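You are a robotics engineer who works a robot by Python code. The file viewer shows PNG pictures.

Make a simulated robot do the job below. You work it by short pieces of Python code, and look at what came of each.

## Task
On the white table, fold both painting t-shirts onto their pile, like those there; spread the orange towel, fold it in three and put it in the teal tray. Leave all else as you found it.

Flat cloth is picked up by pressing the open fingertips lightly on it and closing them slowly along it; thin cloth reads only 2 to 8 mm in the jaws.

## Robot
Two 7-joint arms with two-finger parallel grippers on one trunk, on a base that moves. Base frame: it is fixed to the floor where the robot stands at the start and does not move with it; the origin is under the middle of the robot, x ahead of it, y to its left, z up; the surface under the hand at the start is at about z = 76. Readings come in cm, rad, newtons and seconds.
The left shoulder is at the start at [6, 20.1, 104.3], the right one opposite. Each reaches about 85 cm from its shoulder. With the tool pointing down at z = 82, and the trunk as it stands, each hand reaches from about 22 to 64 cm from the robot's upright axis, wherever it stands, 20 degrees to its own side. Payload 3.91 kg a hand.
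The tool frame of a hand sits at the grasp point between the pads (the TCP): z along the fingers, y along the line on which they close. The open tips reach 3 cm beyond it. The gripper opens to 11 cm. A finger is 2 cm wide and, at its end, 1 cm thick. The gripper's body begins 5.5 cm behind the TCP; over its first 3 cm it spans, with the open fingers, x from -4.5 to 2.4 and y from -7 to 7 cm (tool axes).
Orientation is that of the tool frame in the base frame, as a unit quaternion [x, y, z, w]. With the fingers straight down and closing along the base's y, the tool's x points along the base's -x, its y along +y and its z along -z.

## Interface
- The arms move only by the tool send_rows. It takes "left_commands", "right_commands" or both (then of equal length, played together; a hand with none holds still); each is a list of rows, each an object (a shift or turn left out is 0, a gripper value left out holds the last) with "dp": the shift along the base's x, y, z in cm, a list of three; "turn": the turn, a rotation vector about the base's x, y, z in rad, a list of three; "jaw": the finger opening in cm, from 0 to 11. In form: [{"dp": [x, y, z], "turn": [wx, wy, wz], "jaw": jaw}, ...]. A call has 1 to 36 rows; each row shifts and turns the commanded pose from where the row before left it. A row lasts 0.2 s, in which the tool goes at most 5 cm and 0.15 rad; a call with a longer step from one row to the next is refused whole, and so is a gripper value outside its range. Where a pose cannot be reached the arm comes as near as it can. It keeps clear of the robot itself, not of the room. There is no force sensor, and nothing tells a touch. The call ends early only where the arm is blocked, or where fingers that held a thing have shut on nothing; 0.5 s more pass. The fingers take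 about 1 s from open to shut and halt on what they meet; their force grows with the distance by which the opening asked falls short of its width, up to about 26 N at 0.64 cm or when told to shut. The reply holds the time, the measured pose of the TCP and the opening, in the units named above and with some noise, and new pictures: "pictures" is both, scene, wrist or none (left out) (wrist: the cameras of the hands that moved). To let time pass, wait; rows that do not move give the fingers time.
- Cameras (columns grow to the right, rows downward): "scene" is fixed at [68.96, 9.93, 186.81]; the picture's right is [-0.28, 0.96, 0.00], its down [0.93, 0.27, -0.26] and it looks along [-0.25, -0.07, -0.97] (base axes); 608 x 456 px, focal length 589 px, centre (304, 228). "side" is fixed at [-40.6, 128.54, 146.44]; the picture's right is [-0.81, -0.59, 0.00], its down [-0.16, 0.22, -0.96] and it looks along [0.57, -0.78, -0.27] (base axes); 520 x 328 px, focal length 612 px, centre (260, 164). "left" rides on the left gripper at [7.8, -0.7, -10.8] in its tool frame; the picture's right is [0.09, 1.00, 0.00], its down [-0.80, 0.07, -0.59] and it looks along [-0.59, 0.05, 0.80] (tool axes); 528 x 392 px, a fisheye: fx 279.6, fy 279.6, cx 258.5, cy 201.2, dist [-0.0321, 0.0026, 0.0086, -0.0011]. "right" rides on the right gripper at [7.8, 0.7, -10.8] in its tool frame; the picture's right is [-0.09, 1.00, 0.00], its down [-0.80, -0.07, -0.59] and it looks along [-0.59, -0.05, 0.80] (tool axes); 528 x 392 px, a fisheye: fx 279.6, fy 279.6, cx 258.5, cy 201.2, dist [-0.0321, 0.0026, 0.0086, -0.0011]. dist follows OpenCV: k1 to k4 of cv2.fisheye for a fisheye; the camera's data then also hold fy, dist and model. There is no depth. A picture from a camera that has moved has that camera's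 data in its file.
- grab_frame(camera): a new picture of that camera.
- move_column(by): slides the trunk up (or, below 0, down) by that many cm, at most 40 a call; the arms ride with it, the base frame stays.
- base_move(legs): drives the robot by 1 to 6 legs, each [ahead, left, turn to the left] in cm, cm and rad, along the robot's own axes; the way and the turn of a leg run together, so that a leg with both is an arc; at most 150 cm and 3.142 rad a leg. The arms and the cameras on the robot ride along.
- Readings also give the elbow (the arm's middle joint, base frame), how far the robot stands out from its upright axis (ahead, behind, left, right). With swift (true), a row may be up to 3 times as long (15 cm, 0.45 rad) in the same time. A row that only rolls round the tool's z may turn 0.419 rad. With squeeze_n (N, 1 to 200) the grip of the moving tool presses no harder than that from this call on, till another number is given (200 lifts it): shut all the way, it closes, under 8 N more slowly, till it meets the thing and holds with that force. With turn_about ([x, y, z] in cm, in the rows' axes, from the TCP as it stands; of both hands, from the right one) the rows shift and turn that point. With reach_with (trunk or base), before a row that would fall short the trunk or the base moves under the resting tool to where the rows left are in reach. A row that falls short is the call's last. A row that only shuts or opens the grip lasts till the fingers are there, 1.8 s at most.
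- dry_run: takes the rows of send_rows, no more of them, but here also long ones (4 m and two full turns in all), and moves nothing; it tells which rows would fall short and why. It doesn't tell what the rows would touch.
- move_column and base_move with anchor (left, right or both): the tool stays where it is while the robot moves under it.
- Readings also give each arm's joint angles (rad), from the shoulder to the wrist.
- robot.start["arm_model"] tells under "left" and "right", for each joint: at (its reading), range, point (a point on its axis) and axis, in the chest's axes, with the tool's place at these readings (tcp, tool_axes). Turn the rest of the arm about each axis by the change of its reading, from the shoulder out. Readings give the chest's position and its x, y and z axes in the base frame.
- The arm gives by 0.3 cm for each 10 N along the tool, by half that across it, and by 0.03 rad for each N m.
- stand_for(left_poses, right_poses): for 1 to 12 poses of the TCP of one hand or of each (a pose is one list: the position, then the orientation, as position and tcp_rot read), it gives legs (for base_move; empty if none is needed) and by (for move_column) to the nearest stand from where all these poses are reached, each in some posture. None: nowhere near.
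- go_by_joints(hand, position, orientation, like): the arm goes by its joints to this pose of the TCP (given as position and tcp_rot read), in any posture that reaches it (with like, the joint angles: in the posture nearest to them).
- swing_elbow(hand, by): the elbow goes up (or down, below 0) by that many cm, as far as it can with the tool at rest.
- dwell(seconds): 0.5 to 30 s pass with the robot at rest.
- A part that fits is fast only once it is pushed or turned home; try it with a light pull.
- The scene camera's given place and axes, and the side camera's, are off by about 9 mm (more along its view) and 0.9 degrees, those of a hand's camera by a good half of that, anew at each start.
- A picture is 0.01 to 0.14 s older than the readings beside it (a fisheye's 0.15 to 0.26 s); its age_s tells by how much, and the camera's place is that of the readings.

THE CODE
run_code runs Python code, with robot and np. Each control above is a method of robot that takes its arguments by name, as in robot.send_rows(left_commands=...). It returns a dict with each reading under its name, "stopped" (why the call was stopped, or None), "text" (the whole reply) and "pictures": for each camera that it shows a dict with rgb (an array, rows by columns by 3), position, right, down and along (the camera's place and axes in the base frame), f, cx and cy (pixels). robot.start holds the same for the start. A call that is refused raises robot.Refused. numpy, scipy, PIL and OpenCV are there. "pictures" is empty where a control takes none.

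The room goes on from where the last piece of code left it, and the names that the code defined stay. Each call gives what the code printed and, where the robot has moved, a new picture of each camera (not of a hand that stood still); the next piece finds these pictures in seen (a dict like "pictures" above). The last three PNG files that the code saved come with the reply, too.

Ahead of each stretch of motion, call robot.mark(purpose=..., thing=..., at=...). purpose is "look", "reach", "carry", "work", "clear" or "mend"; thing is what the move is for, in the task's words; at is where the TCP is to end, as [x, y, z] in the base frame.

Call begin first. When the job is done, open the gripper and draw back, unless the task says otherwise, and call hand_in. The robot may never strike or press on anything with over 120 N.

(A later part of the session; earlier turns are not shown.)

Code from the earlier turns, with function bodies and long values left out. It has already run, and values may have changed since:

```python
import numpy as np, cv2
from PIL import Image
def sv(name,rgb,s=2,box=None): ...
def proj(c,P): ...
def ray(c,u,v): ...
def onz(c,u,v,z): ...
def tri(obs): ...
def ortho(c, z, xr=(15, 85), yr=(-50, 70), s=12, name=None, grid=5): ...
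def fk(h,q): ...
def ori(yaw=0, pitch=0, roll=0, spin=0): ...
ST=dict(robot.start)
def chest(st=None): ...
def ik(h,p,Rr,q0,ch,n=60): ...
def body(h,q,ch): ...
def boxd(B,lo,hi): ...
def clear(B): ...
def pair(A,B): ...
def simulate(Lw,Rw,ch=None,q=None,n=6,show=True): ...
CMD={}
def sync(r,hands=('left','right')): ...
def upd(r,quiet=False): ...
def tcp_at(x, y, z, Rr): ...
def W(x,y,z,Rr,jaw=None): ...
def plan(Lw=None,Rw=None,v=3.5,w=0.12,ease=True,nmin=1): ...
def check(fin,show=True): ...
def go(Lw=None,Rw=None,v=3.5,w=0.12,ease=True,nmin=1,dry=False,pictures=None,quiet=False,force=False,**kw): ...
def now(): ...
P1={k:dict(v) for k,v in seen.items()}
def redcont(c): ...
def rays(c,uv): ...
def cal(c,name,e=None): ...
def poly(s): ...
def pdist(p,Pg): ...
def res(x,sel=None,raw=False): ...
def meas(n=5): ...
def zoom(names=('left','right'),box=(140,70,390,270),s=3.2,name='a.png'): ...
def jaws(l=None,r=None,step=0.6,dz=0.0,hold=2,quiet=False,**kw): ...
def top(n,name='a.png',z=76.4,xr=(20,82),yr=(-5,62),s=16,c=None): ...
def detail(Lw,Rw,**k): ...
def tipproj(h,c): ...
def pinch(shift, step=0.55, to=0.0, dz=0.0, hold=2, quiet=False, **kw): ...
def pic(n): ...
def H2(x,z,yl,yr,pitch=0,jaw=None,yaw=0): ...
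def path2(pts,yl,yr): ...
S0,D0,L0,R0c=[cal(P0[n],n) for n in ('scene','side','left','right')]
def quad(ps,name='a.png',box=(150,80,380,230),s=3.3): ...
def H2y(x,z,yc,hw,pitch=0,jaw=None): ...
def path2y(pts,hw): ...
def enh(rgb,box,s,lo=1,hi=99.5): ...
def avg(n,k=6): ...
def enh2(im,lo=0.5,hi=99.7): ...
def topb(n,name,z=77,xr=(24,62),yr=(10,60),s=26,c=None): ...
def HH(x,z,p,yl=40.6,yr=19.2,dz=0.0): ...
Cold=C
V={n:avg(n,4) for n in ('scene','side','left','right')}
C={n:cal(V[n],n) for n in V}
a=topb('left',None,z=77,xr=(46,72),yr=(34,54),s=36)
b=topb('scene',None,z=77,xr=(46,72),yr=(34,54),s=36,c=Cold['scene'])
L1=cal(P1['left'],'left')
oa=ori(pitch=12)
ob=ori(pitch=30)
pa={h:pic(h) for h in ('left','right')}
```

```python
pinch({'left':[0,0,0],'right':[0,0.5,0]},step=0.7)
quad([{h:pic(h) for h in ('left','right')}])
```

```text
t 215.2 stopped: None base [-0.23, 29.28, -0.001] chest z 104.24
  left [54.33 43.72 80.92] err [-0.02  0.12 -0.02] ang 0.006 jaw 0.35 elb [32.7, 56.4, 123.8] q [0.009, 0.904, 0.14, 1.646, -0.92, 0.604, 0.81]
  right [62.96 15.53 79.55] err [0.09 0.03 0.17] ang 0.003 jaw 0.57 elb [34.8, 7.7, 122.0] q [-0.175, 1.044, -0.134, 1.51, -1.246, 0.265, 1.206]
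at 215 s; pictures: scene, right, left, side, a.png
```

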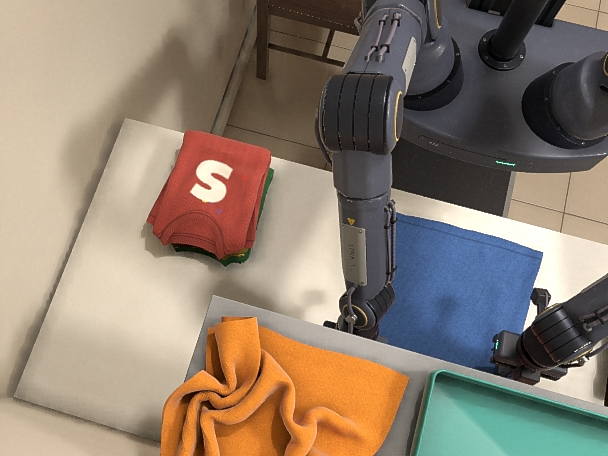

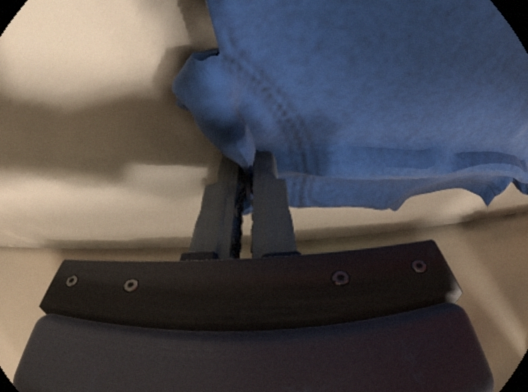

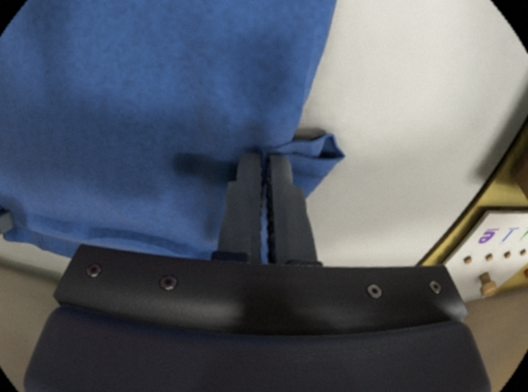

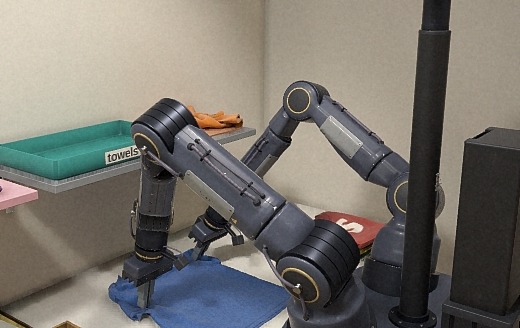

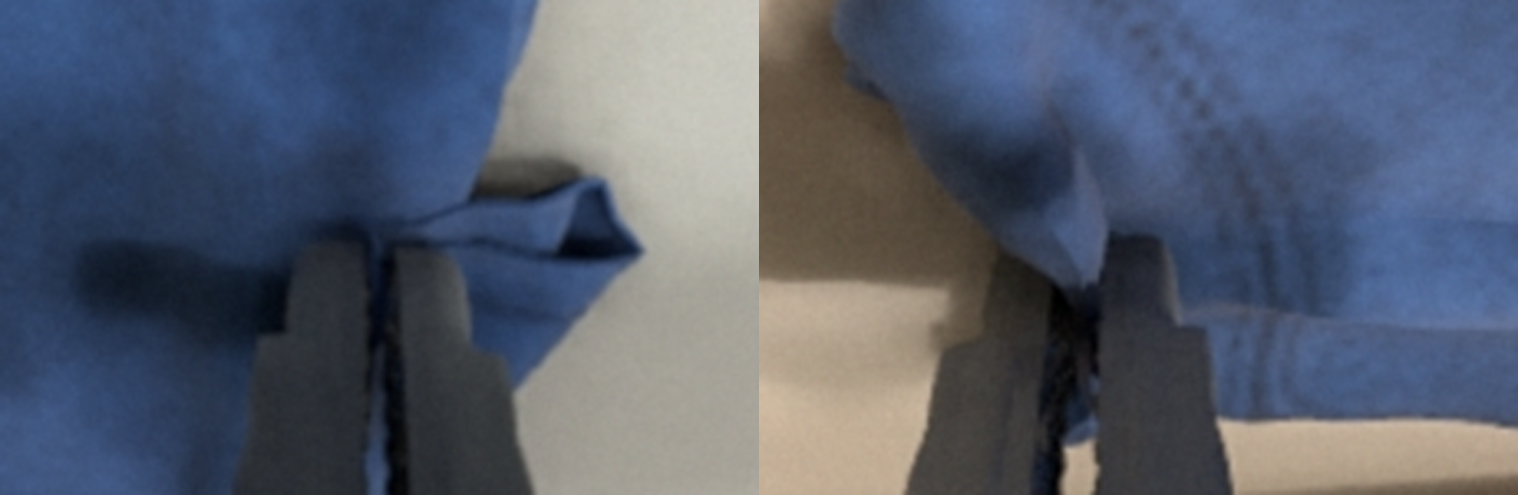

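```python
robot.mark(purpose='work',thing='blue painting t-shirt: pull the left sleeve out flat',at=list(tcp_at(63,54,78.3,ori(pitch=28,spin=-30))))
go([W(56,47,81.5,ori(pitch=17,spin=-8)),W(61,52,81,ori(pitch=26,spin=-22)),W(63.3,54.2,78.5,ori(pitch=28,spin=-30))],None,v=2); now()
sv('c.png',enh2(avg('side',3)['rgb']),6,(60,225,300,328))
```

```text
rows 10 {'l_ikerr': 0.0, 'lshelf': 4.9, 'ltable': 8.4, 'rshelf': 7.2, 'rtable': 6.9}
t 217.8 stopped: None base [-0.23, 29.28, -0.001] chest z 104.24
  left [62.65 53.81 81.41] err [-0.01  0.11 -0.15] ang 0.002 jaw 0.35 elb [32.2, 61.6, 121.8] q [0.218, 0.909, 0.134, 1.522, -1.166, 0.36, 0.267]
  right [62.97 15.57 79.55] err [0.1  0.07 0.17] ang 0.004 jaw 0.57 elb [34.8, 7.7, 122.0] q [-0.175, 1.044, -0.134, 1.51, -1.246, 0.265, 1.208]
{'left': {'shelf': np.float64(5.9), 'table': np.float64(8.4), 'wall': np.float64(85.8)}, 'right': {'shelf': np.float64(7.2), 'table': np.float64(6.9), 'wall': np.float64(44.4)}} pair 22.9
at 218 s; pictures: scene, left, side, c.png
```

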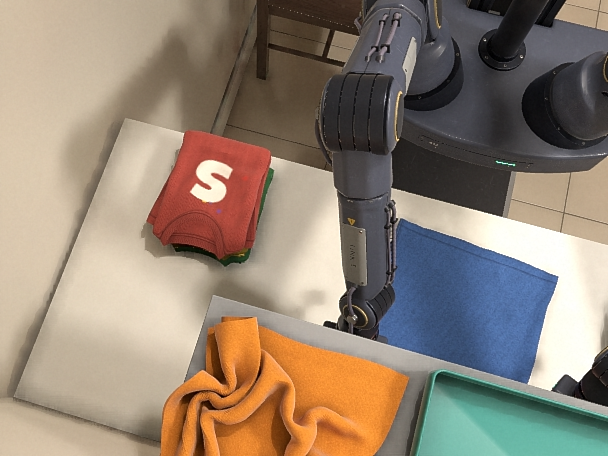

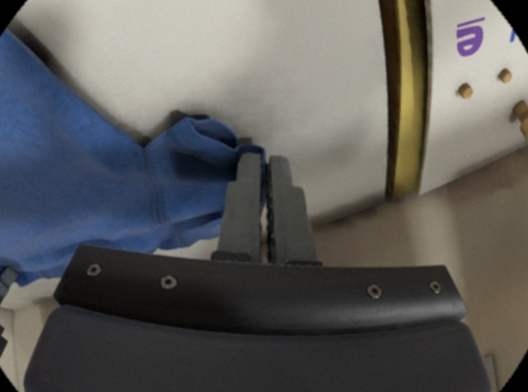

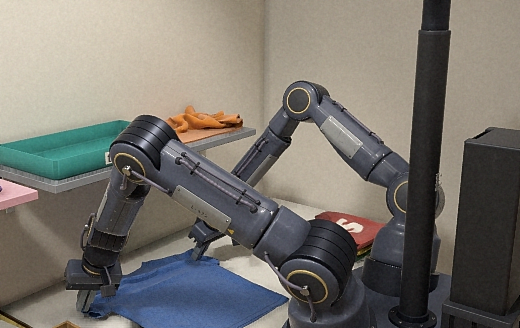

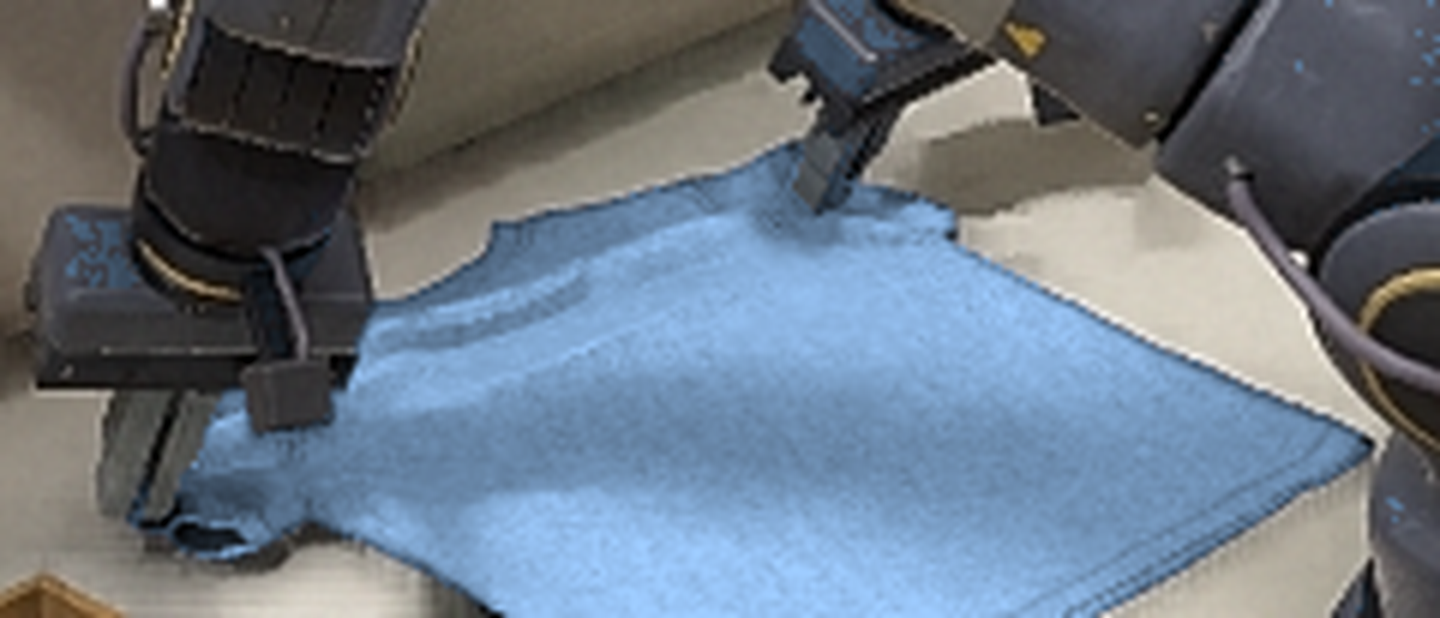

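```python
robot.mark(purpose='clear',thing='blue painting t-shirt: let go of the left cuff',at=list(tcp_at(56,50,88,ori(pitch=20))))
jaws(3.4,None,step=1.2,hold=1,quiet=True)
go([W(63,55.5,81,ori(pitch=28,spin=-26)),W(55,50,88,ori(pitch=20,spin=-5),3.1)],None,v=2.8); now()
V={n:avg(n,4) for n in ('scene','side','left','right')}; C={n:cal(V[n],n) for n in V}
topb('left','a.png',z=76.6,xr=(48,78),yr=(22,62),s=30)
topb('scene','b.png',z=76.4,xr=(24,58),yr=(2,58),s=22); sv('c.png',enh2(V['side']['rgb']),6,(60,225,300,328))
```

```text
rows 7 {'l_ikerr': 0.0, 'lshelf': 2.9, 'ltable': 9.5, 'rshelf': 7.2, 'rtable': 6.9}
t 221.7 stopped: None base [-0.23, 29.28, -0.001] chest z 104.28
  left [54.95 50.   91.1 ] err [ 0.04  0.09 -0.06] ang 0.004 jaw 3.05 elb [25.4, 61.2, 129.3] q [0.147, 0.616, 0.241, 1.738, -0.901, 0.628, 0.578]
  right [62.94 15.61 79.54] err [0.07 0.11 0.16] ang 0.005 jaw 0.57 elb [34.8, 7.8, 122.0] q [-0.18, 1.045, -0.138, 1.511, -1.248, 0.262, 1.213]
{'left': {'shelf': np.float64(5.5), 'table': np.float64(19.1), 'wall': np.float64(84.3)}, 'right': {'shelf': np.float64(7.3), 'table': np.float64(7.0), 'wall': np.float64(44.6)}} pair 22.3
at 222 s; pictures: scene, left, side, a.png, b.png, c.png
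```

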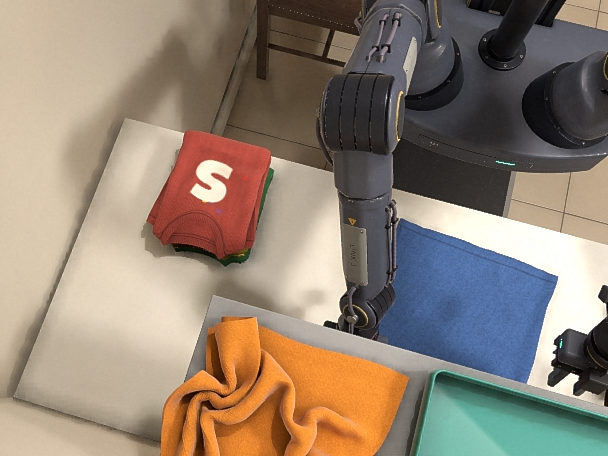

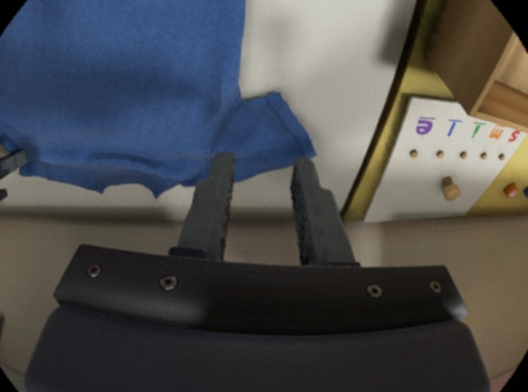

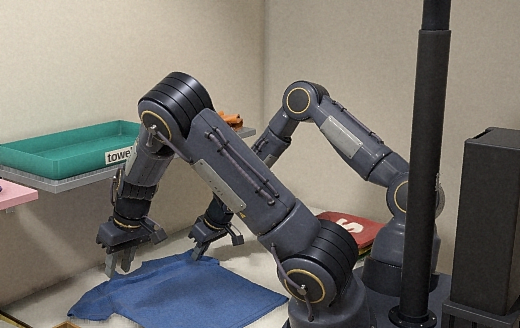

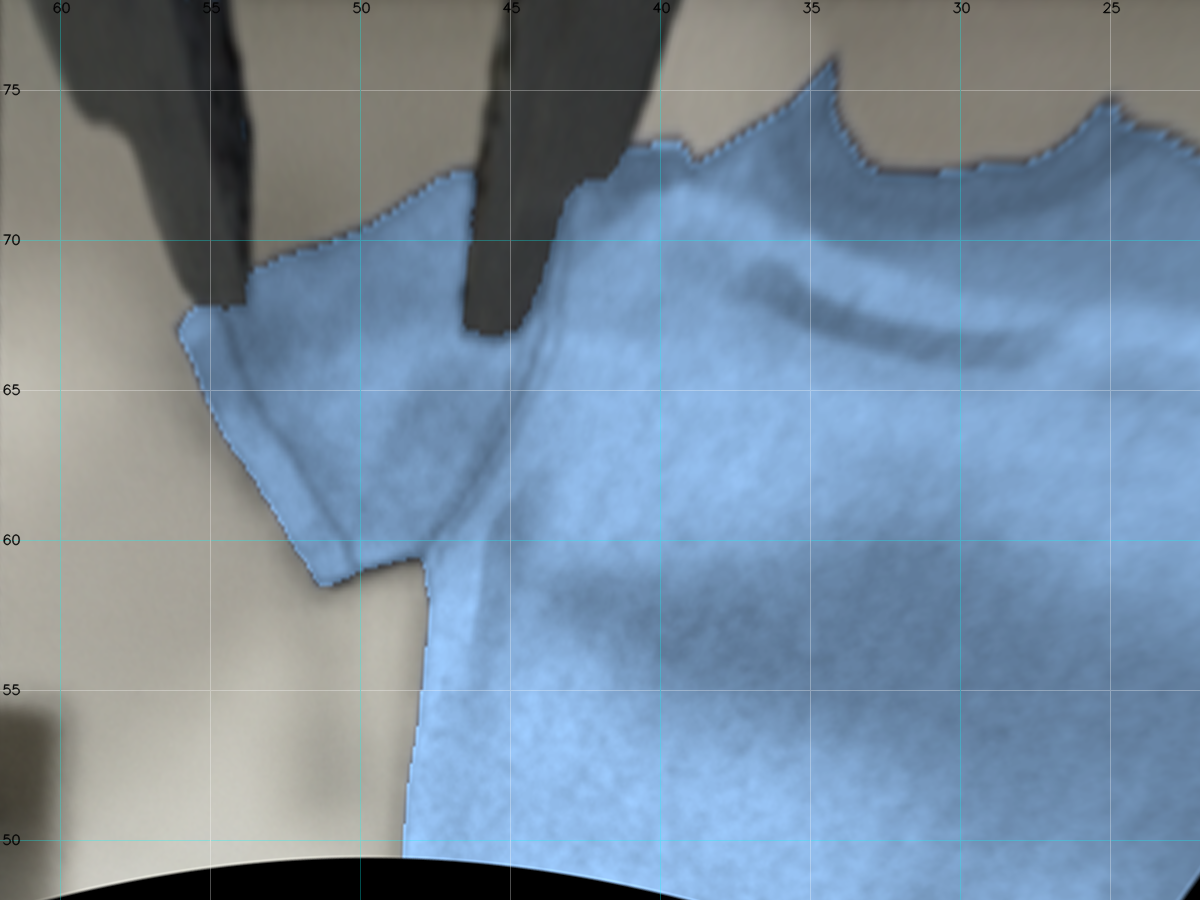

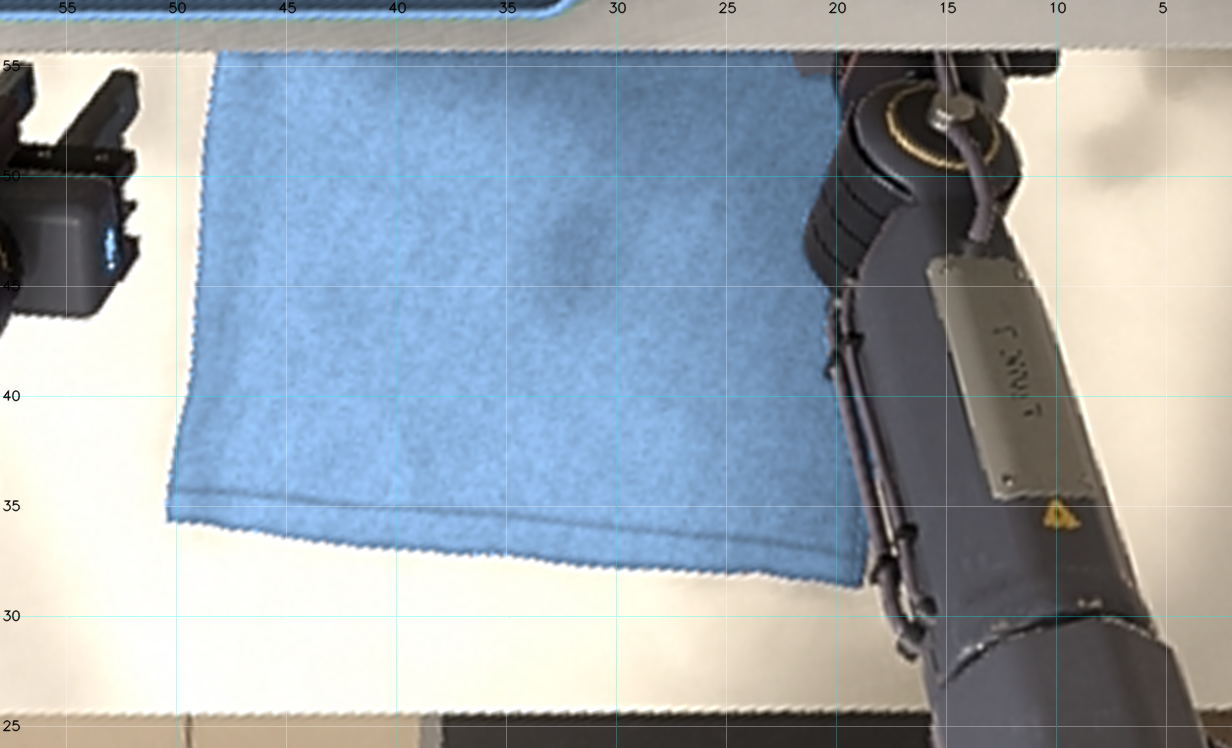

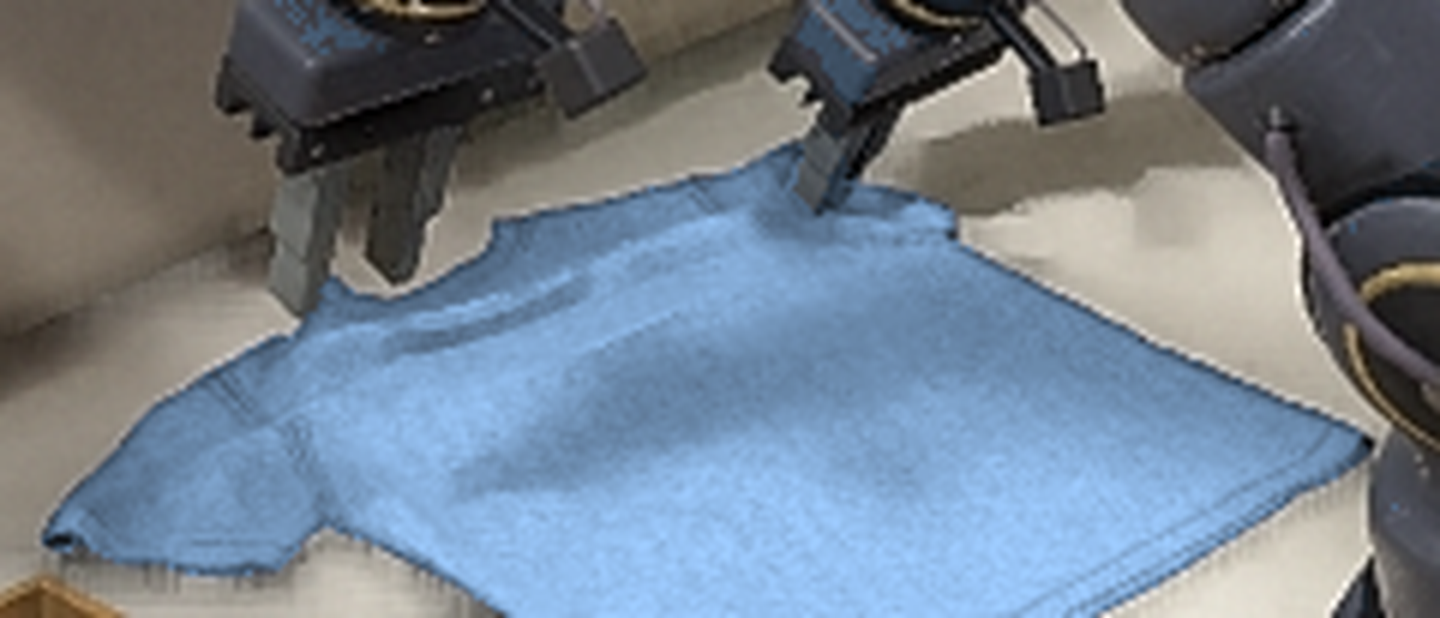

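```python
O=np.array([32.8,34.6]); ang=-6.2
def SU(s,u):
    a=np.radians(ang); return O+s*np.array([np.cos(a),np.sin(a)])+u*np.array([-np.sin(a),np.cos(a)])
def WS(s,u,z,Rr,jaw=None): p=SU(s,u); return W(p[0],p[1],z,Rr,jaw)
ol=ori(pitch=13,yaw=-8)
qq={h:ST[h+'_joint angles'] for h in ('left','right')}
Lp=[W(40,42,88,ori(pitch=15,yaw=-6)),WS(0.8,-11,82,ol),WS(0.8,-13.8,76.15,ol),WS(0.8,-9,80.5,ori(pitch=13,yaw=-6,roll=-4)),WS(0.8,-5.7,77.7,ori(pitch=12,yaw=-6,roll=-22))]
Rp=[CMD['right']]*3+[WS(32.6,-9,83.5,ori(pitch=34,yaw=-3,roll=-5)),WS(32.6,-2.4,78,ori(pitch=32,yaw=0,roll=-15))]
simulate([w[:2] for w in Lp],[w[:2] for w in Rp],q=qq);
```

```text
0 {'lshelf': 7.5, 'rshelf': 7.3, 'rtable': 6.7} err 0.0 0.0 elb [ 20.  58. 134.] [ 35.   8. 122.] 
     [-0.09  0.43  0.23  2.18 -0.96  0.59  0.97] [-0.18  1.05 -0.14  1.51 -1.25  0.26  1.21]
1 {'rshelf': 7.3, 'rtable': 6.7, 'pair': 9.4} err 0.0 0.0 elb [ 27.  43. 130.] [ 35.   8. 122.] 
     [-0.63  0.85  0.23  2.07 -1.14  0.62  1.68] [-0.18  1.05 -0.14  1.51 -1.25  0.26  1.21]
2 {'ltable': 7.6, 'rshelf': 7.3, 'rtable': 6.7, 'pair': 9.5} err 0.0 0.0 elb [ 28.  37. 127.] [ 35.   8. 122.] 
     [-0.72  1.06  0.14  1.99 -1.28  0.53  1.87] [-0.18  1.05 -0.14  1.51 -1.25  0.26  1.21]
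3 {'ltable': 8.3, 'rshelf': 4.0, 'rtable': 7.8, 'pair': 10.3} err 0.0 0.0 elb [ 27.  43. 130.] [ 33.  13. 125.] 
     [-0.6   0.84  0.14  2.15 -1.27  0.47  1.8 ] [-0.39  1.01 -0.13  1.46 -1.19  0.51  1.29]
4 {'ltable': 7.0, 'rshelf': 4.3, 'rtable': 7.2, 'pair': 10.8} err 0.0 0.0 elb [ 32.  54. 126.] [ 35.  20. 118.] 
     [-0.1   0.86  0.28  2.3  -2.29  0.27  2.46] [-0.49  1.28 -0.1   1.19 -1.16  0.71  1.22]
at 222 s; pictures: none, as the robot has not moved
```

```python
ol=ori(pitch=9,yaw=-8)
robot.mark(purpose='reach',thing='blue painting t-shirt: right hem corner',at=list(WS(0.9,-13.8,76.15,ol)[0]))
go([W(42,40,88,ori(pitch=13,yaw=-6)),WS(1.3,-11,82,ol),WS(0.9,-13.8,78,ol)],None,v=3.5); now()
c=cal(pic('left'),'left'); topb('left','a.png',z=76.4,xr=(26,42),yr=(12,32),s=40,c=c);
```

```text
rows 14 {'l_ikerr': 0.0, 'lshelf': 6.4, 'ltable': 9.5, 'rshelf': 7.3, 'rtable': 7.0, 'pair': 9.5}
t 225.1 stopped: None base [-0.24, 29.28, -0.001] chest z 104.3
  left [32.69 20.77 81.07] err [-0.03  0.06 -0.05] ang 0.003 jaw 3.05 elb [28.5, 38.6, 127.3] q [-0.668, 1.009, 0.185, 1.957, -1.063, 0.579, 1.627]
  right [62.92 15.6  79.55] err [0.05 0.1  0.17] ang 0.005 jaw 0.57 elb [34.9, 7.5, 121.9] q [-0.168, 1.045, -0.122, 1.51, -1.271, 0.272, 1.225]
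{'left': {'shelf': np.float64(25.8), 'table': np.float64(9.5), 'wall': np.float64(55.1)}, 'right': {'shelf': np.float64(7.3), 'table': np.float64(6.9), 'wall': np.float64(44.1)}} pair 9.8
at 225 s; pictures: scene, left, side, a.png
```

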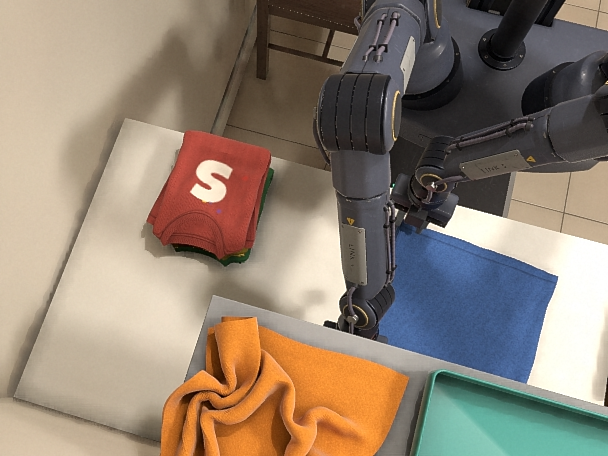

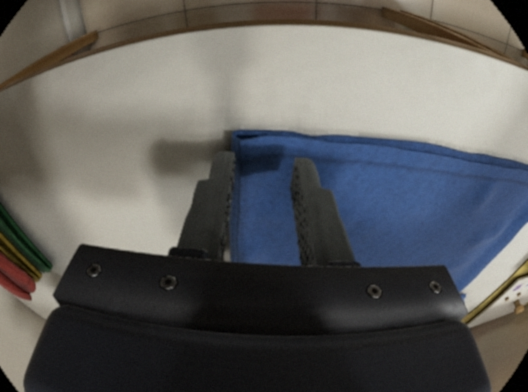

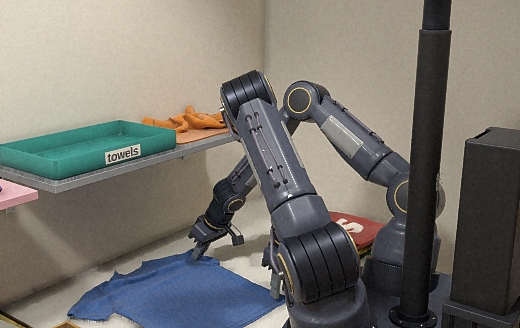

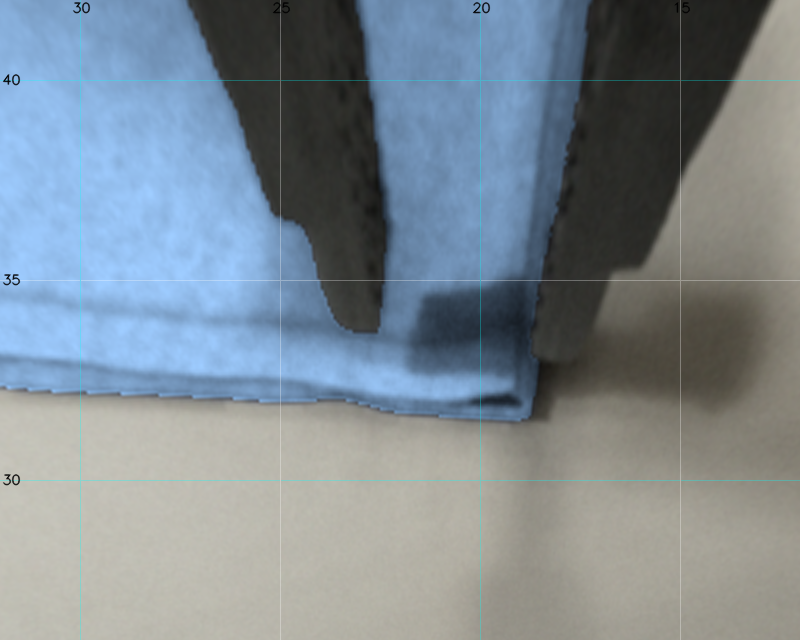

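```python
robot.mark(purpose='work',thing='blue painting t-shirt: pinch the right hem corner',at=list(tcp_at(32.6,20.7,76.15,ol)))
go([W(32.6,20.7,76.15,ol)],None,v=0.9,quiet=True)
pinch({'left':[0.12,1.0,0]})
```

```text
t 228.0 stopped: None base [-0.23, 29.28, -0.001] chest z 104.3
  left [33.23 21.59 79.35] err [-0.   -0.04  0.08] ang 0.004 jaw 0.38 elb [29.3, 38.2, 126.4] q [-0.653, 1.042, 0.15, 1.962, -1.122, 0.531, 1.658]
  right [62.92 15.6  79.55] err [0.05 0.1  0.17] ang 0.008 jaw 0.57 elb [34.9, 7.5, 121.9] q [-0.168, 1.045, -0.12, 1.51, -1.269, 0.272, 1.225]
at 228 s; pictures: scene, left, side
```

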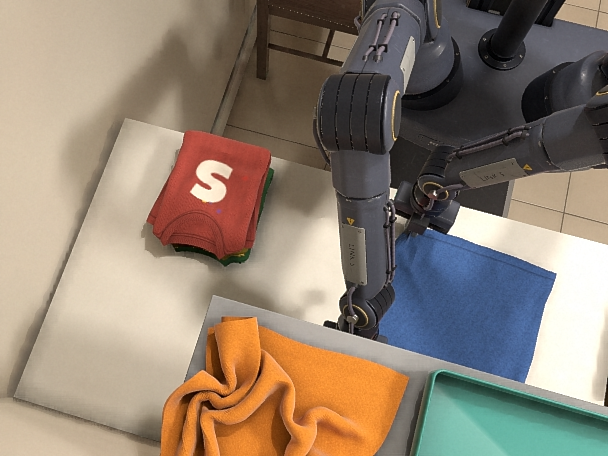

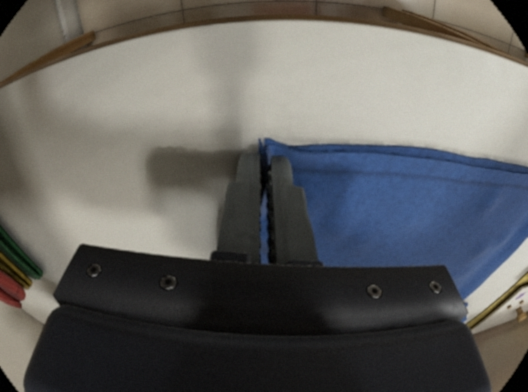

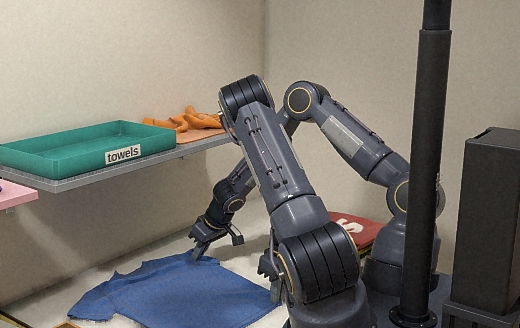

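```python
O=np.array([32.6,34.2]); ang=-5.6
Lw=[WS(1.3,-11.9,78.5,ol),WS(1.3,-9.2,80.6,ori(pitch=9,yaw=-7,roll=-4)),WS(1.3,-6.5,79.6,ori(pitch=7,yaw=-6,roll=-14)),WS(1.3,-5.5,77.7,ori(pitch=5,yaw=-6,roll=-23))]
Rw=[WS(32.6,-14.3,80.5,ori(pitch=32,yaw=-1)),WS(32.6,-9.5,83.5,ori(pitch=34,yaw=-3,roll=-4)),WS(32.6,-4.4,81.3,ori(pitch=33,yaw=-2,roll=-12)),WS(32.6,-2.4,78.2,ori(pitch=32,yaw=0,roll=-18))]
robot.mark(purpose='work',thing='blue painting t-shirt: fold the right side in',at=list(Rw[-1][0]))
go(Lw,Rw,v=1.8); now()
sv('c.png',enh2(avg('side',3)['rgb']),6,(60,225,300,328))
topb('scene','b.png',z=76.6,xr=(24,58),yr=(12,58),s=22,c=cal(pic('scene'),'scene'));
```

```text
rows 13 {'l_ikerr': 0.0, 'ltable': 6.9, 'r_ikerr': 0.0, 'rshelf': 4.0, 'rtable': 7.0, 'pair': 8.3}
t 231.3 stopped: None base [-0.24, 29.28, -0.001] chest z 104.28
  left [33.74 29.93 80.49] err [-0.01  0.18 -0.  ] ang 0.002 jaw 0.24 elb [30.8, 52.1, 127.2] q [-0.199, 0.841, 0.133, 2.218, -1.206, 0.061, 1.391]
  right [64.05 29.73 81.07] err [-0.02  0.15 -0.05] ang 0.002 jaw 0.51 elb [34.7, 20.2, 118.2] q [-0.496, 1.297, -0.089, 1.175, -1.178, 0.773, 1.213]
{'left': {'shelf': np.float64(22.8), 'table': np.float64(7.0), 'wall': np.float64(67.6)}, 'right': {'shelf': np.float64(7.1), 'table': np.float64(7.0), 'wall': np.float64(45.5)}} pair 8.4
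at 231 s; pictures: scene, right, left, side, c.png, b.png
```

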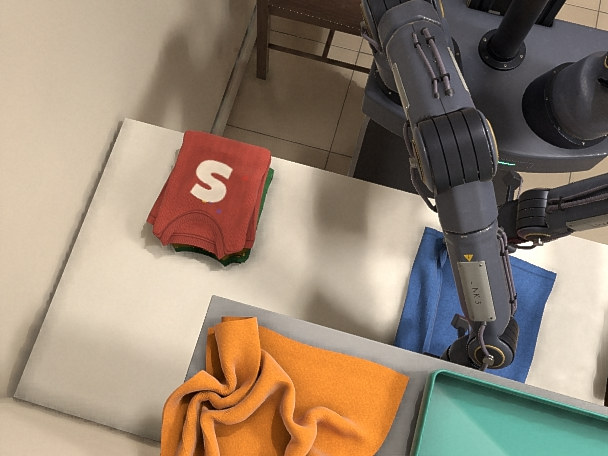

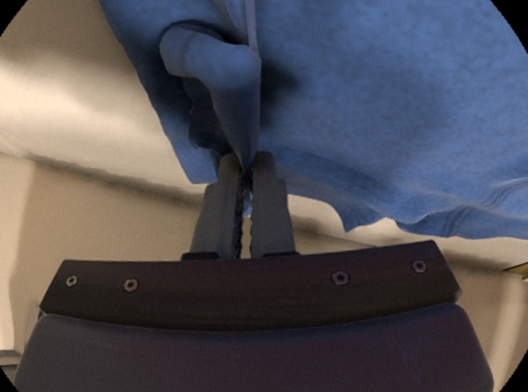

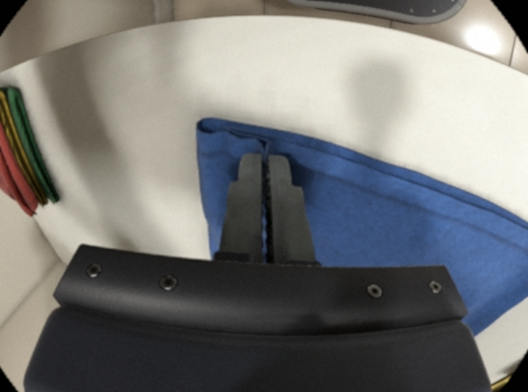

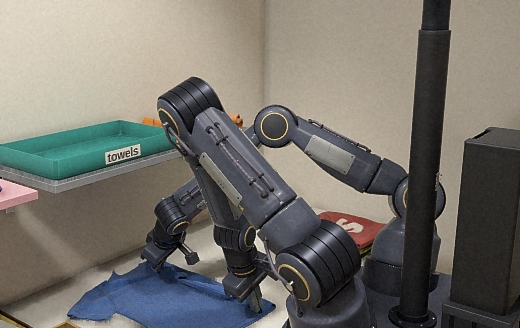

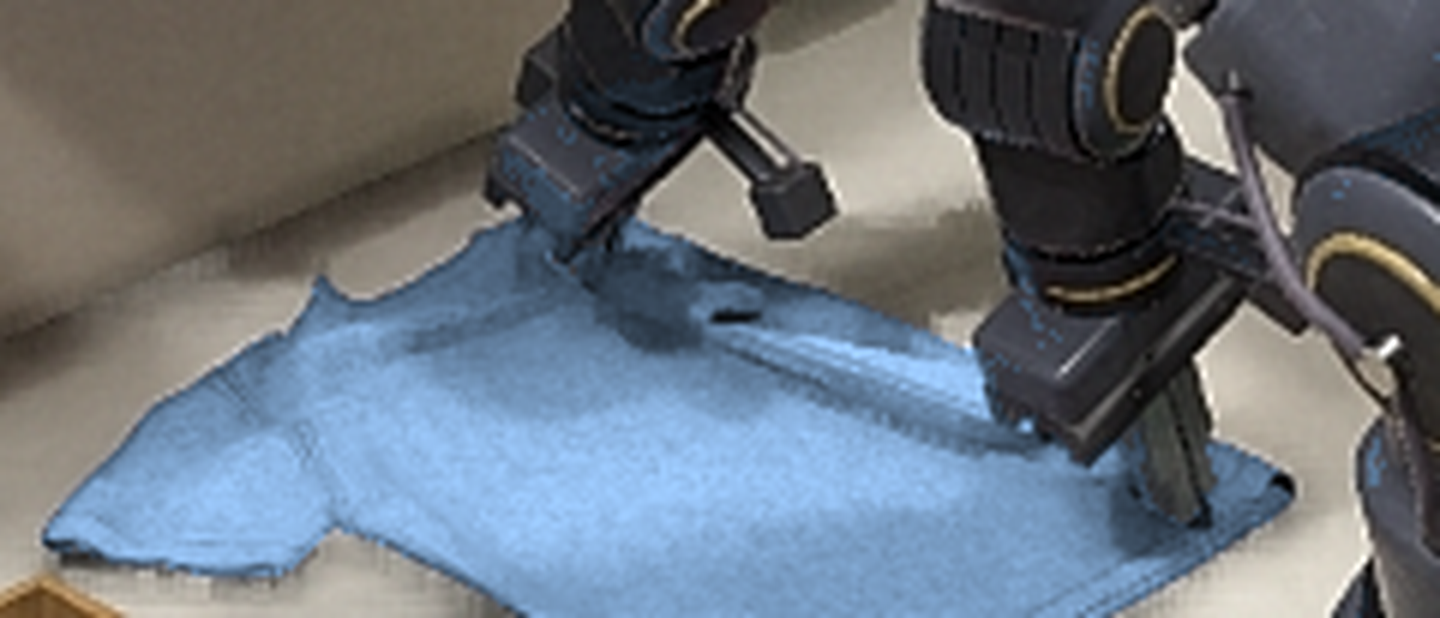

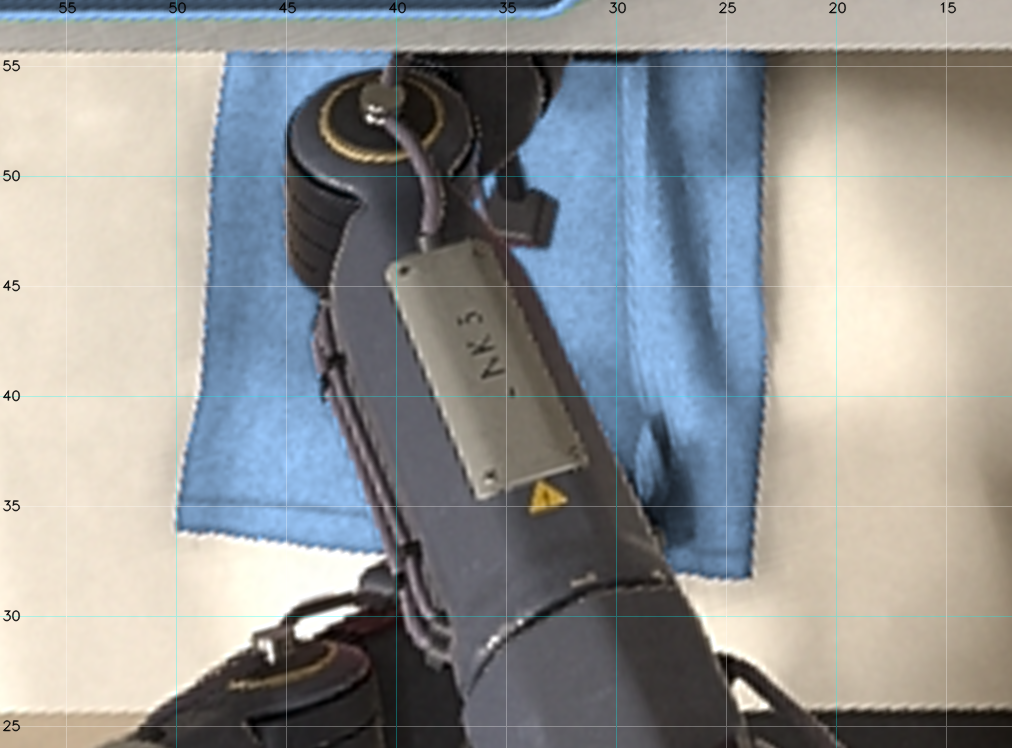

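```python
go([WS(1.3,-3.3,77.7,ori(pitch=3,yaw=-6,roll=-20))],None,v=1.2,quiet=True)
robot.mark(purpose='clear',thing='blue painting t-shirt: let go of the right side',at=list(tcp_at(59,36,86,ori(pitch=28))))
jaws(2.4,2.6,step=0.9,hold=1,quiet=True)
Lw=[WS(1.3,-0.5,77.5,ori(pitch=3,yaw=-6,roll=-10)),WS(1.5,2,77.7,ori(pitch=3,yaw=-6,roll=-3)),W(35,44,85,ori(pitch=3,yaw=-6),3.1)]
Rw=[WS(32.2,0.8,77.9,ori(pitch=32,yaw=0,roll=-9)),WS(32,4,78.2,ori(pitch=32,yaw=3,roll=-3)),W(60,36,86,ori(pitch=28,yaw=10),3.1)]
go(Lw,Rw,v=[1.4,1.6,3]); now()
V={n:avg(n,4) for n in ('scene','side','left','right')}; C={n:cal(V[n],n) for n in V}
topb('right','a.png',z=76.8,xr=(50,78),yr=(18,60),s=30)
topb('left','b.png',z=76.5,xr=(26,54),yr=(18,60),s=30); sv('c.png',enh2(V['side']['rgb']),6,(60,225,300,328))
```

```text
rows 9 {'l_ikerr': 0.0, 'ltable': 7.6, 'r_ikerr': 0.0, 'rshelf': 4.0, 'rtable': 7.2, 'pair': 6.9}
t 237.0 stopped: None base [-0.23, 29.28, -0.001] chest z 104.25
  left [35.17 44.12 87.9 ] err [-0.02  0.14 -0.11] ang 0.007 jaw 3.16 elb [21.7, 60.8, 131.9] q [0.099, 0.48, 0.363, 2.234, -0.876, 0.686, 0.871]
  right [59.5  36.04 89.08] err [ 0.02  0.13 -0.04] ang 0.005 jaw 2.92 elb [32.9, 14.3, 124.11] q [-0.421, 1.052, 0.168, 1.349, -1.038, 0.681, 1.035]
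{'left': {'shelf': np.float64(20.7), 'table': np.float64(16.5), 'wall': np.float64(78.4)}, 'right': {'shelf': np.float64(4.0), 'table': np.float64(16.6), 'wall': np.float64(45.5)}} pair 6.9
at 237 s; pictures: scene, right, left, side, a.png, b.png, c.png
```

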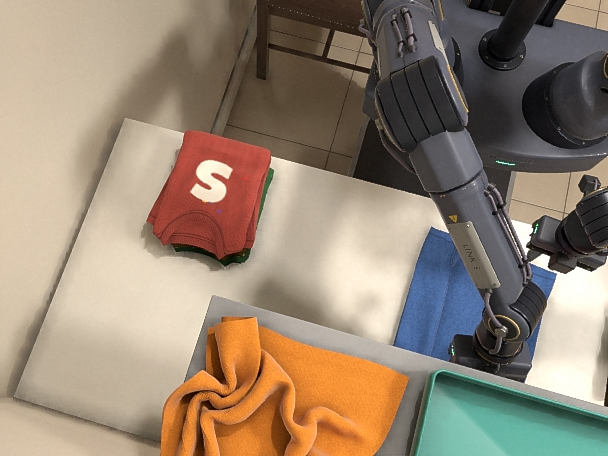

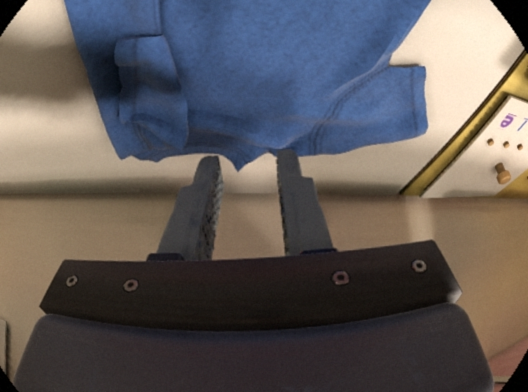

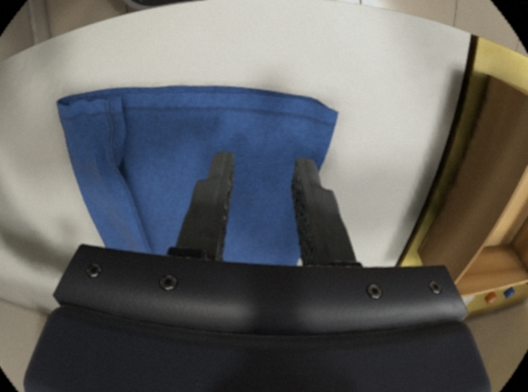

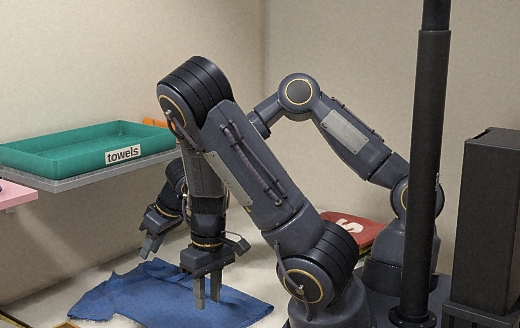

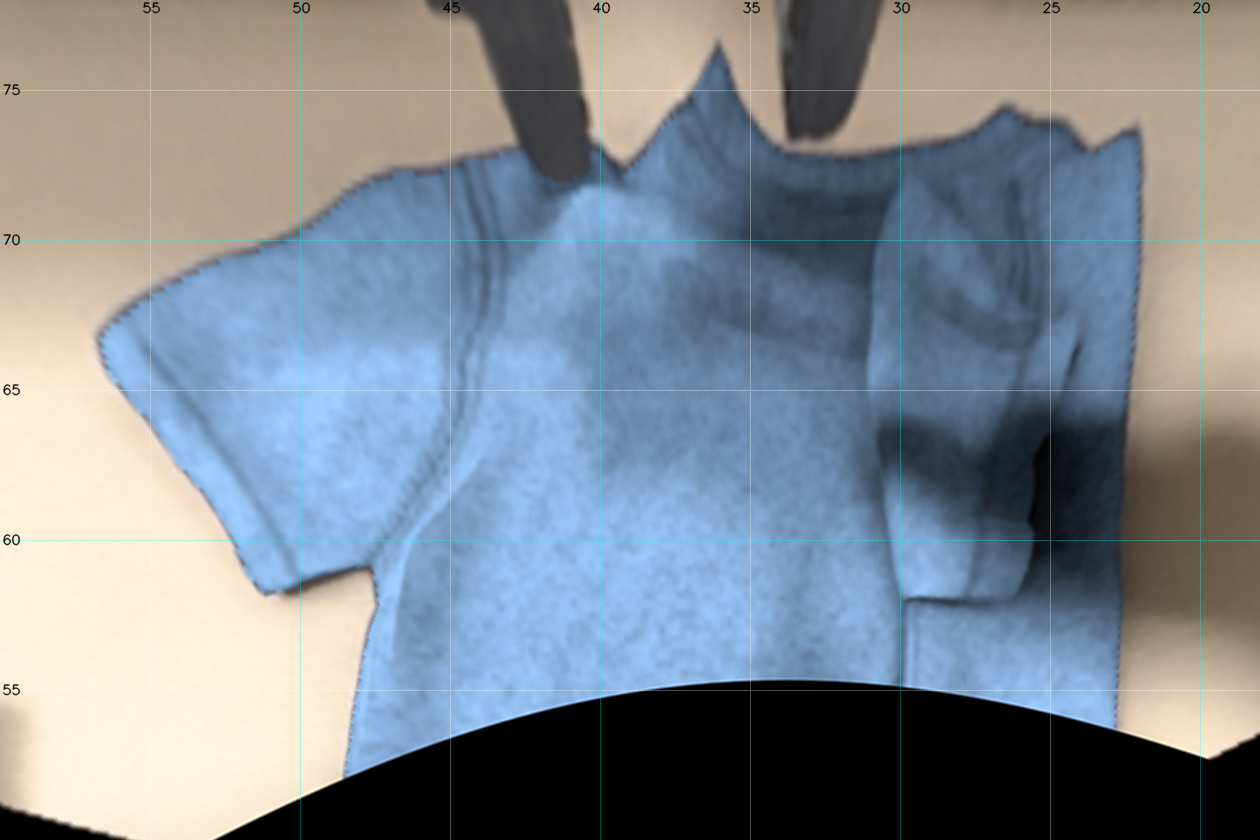

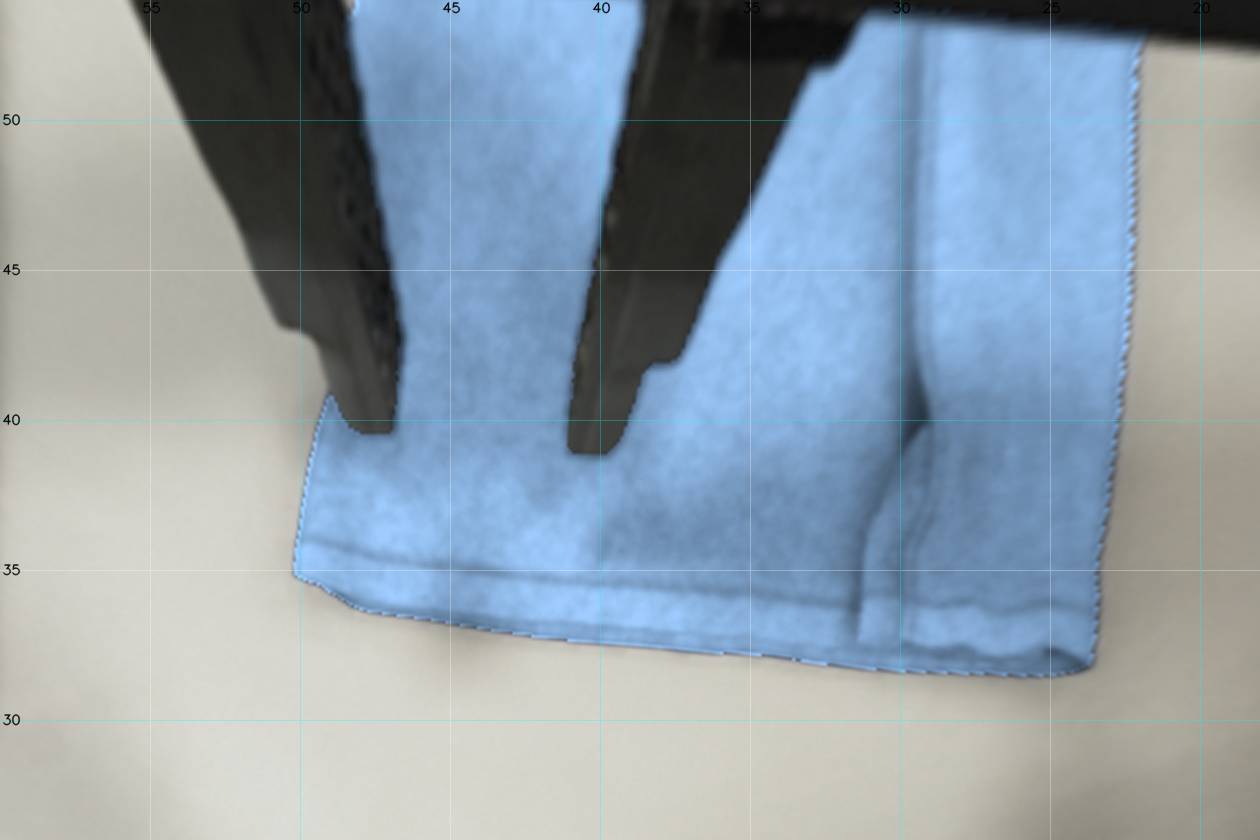

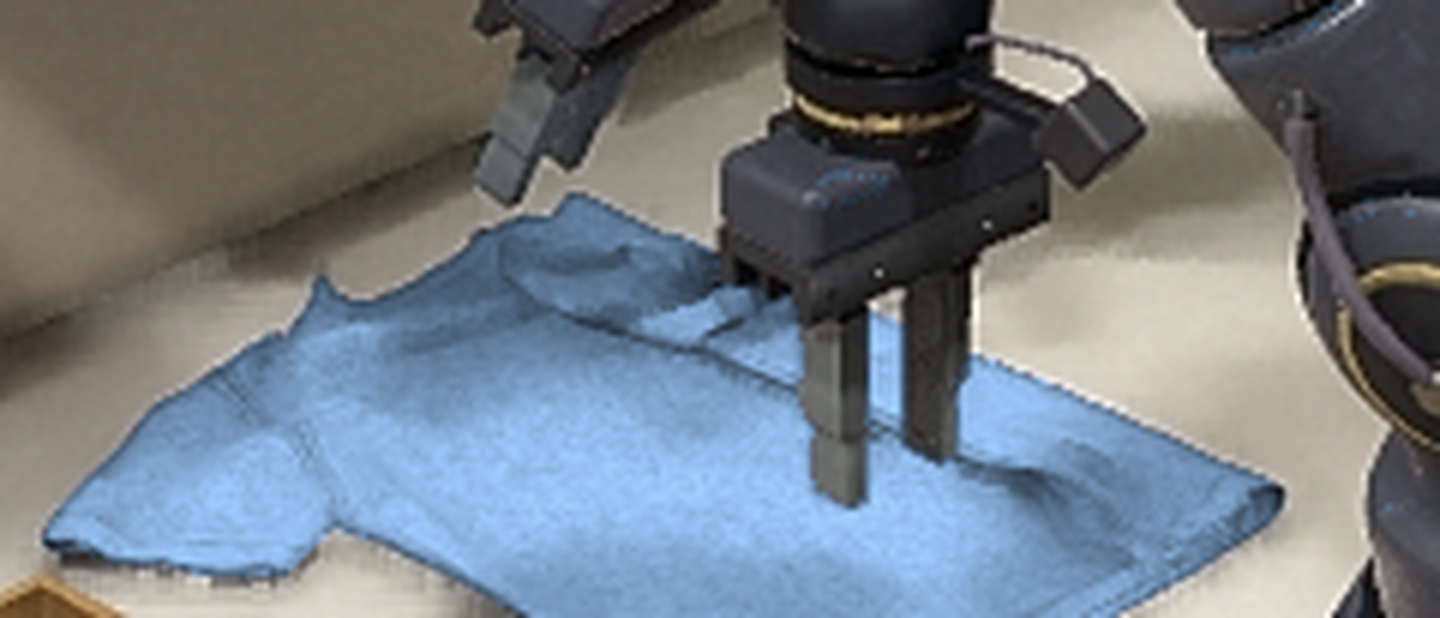

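```python
oR=ori(pitch=35,yaw=22); ol=ori(pitch=12,yaw=-7)
Lw=[W(35.2,47.6,81,ol),W(35.3,47.9,78,ol)]
Rw=[W(64.5,50,82,oR),W(65.7,53.6,78,oR)]
go(Lw,Rw,dry=True)
robot.mark(purpose='reach',thing='blue painting t-shirt: left sleeve and hem corner',at=list(Rw[-1][0]))
go(Lw,Rw,v=3); now()
a=topb('left',None,z=76.4,xr=(30,42),yr=(41,55),s=50,c=cal(pic('left'),'left')); b=topb('right',None,z=76.6,xr=(58,70),yr=(46,60),s=50,c=cal(pic('right'),'right'))
Image.fromarray(np.hstack([a,b])).save('a.png')
```

```text
rows 8 {'l_ikerr': 0.0, 'ltable': 9.4, 'r_ikerr': 0.0, 'rshelf': 3.6, 'rtable': 7.5, 'pair': 7.1}
dry: every row is in reach
rows 9 {'l_ikerr': 0.0, 'ltable': 9.4, 'r_ikerr': 0.0, 'rshelf': 3.6, 'rtable': 7.5, 'pair': 7.1}
t 240.0 stopped: None base [-0.23, 29.28, -0.001] chest z 104.25
  left [35.63 47.97 81.09] err [-0.02  0.11 -0.05] ang 0.006 jaw 3.16 elb [25.5, 59.7, 129.8] q [0.063, 0.613, 0.049, 2.347, -1.709, 0.339, 1.496]
  right [64.92 53.27 81.05] err [0.06 0.01 0.02] ang 0.004 jaw 2.92 elb [34.49, 26.6, 108.4] q [-0.569, 1.637, 0.262, 0.543, -0.998, 0.719, 0.709]
{'left': {'shelf': np.float64(24.3), 'table': np.float64(9.5), 'wall': np.float64(82.4)}, 'right': {'shelf': np.float64(6.6), 'table': np.float64(7.7), 'wall': np.float64(45.6)}} pair 8.3
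at 240 s; pictures: scene, right, left, side, a.png
```

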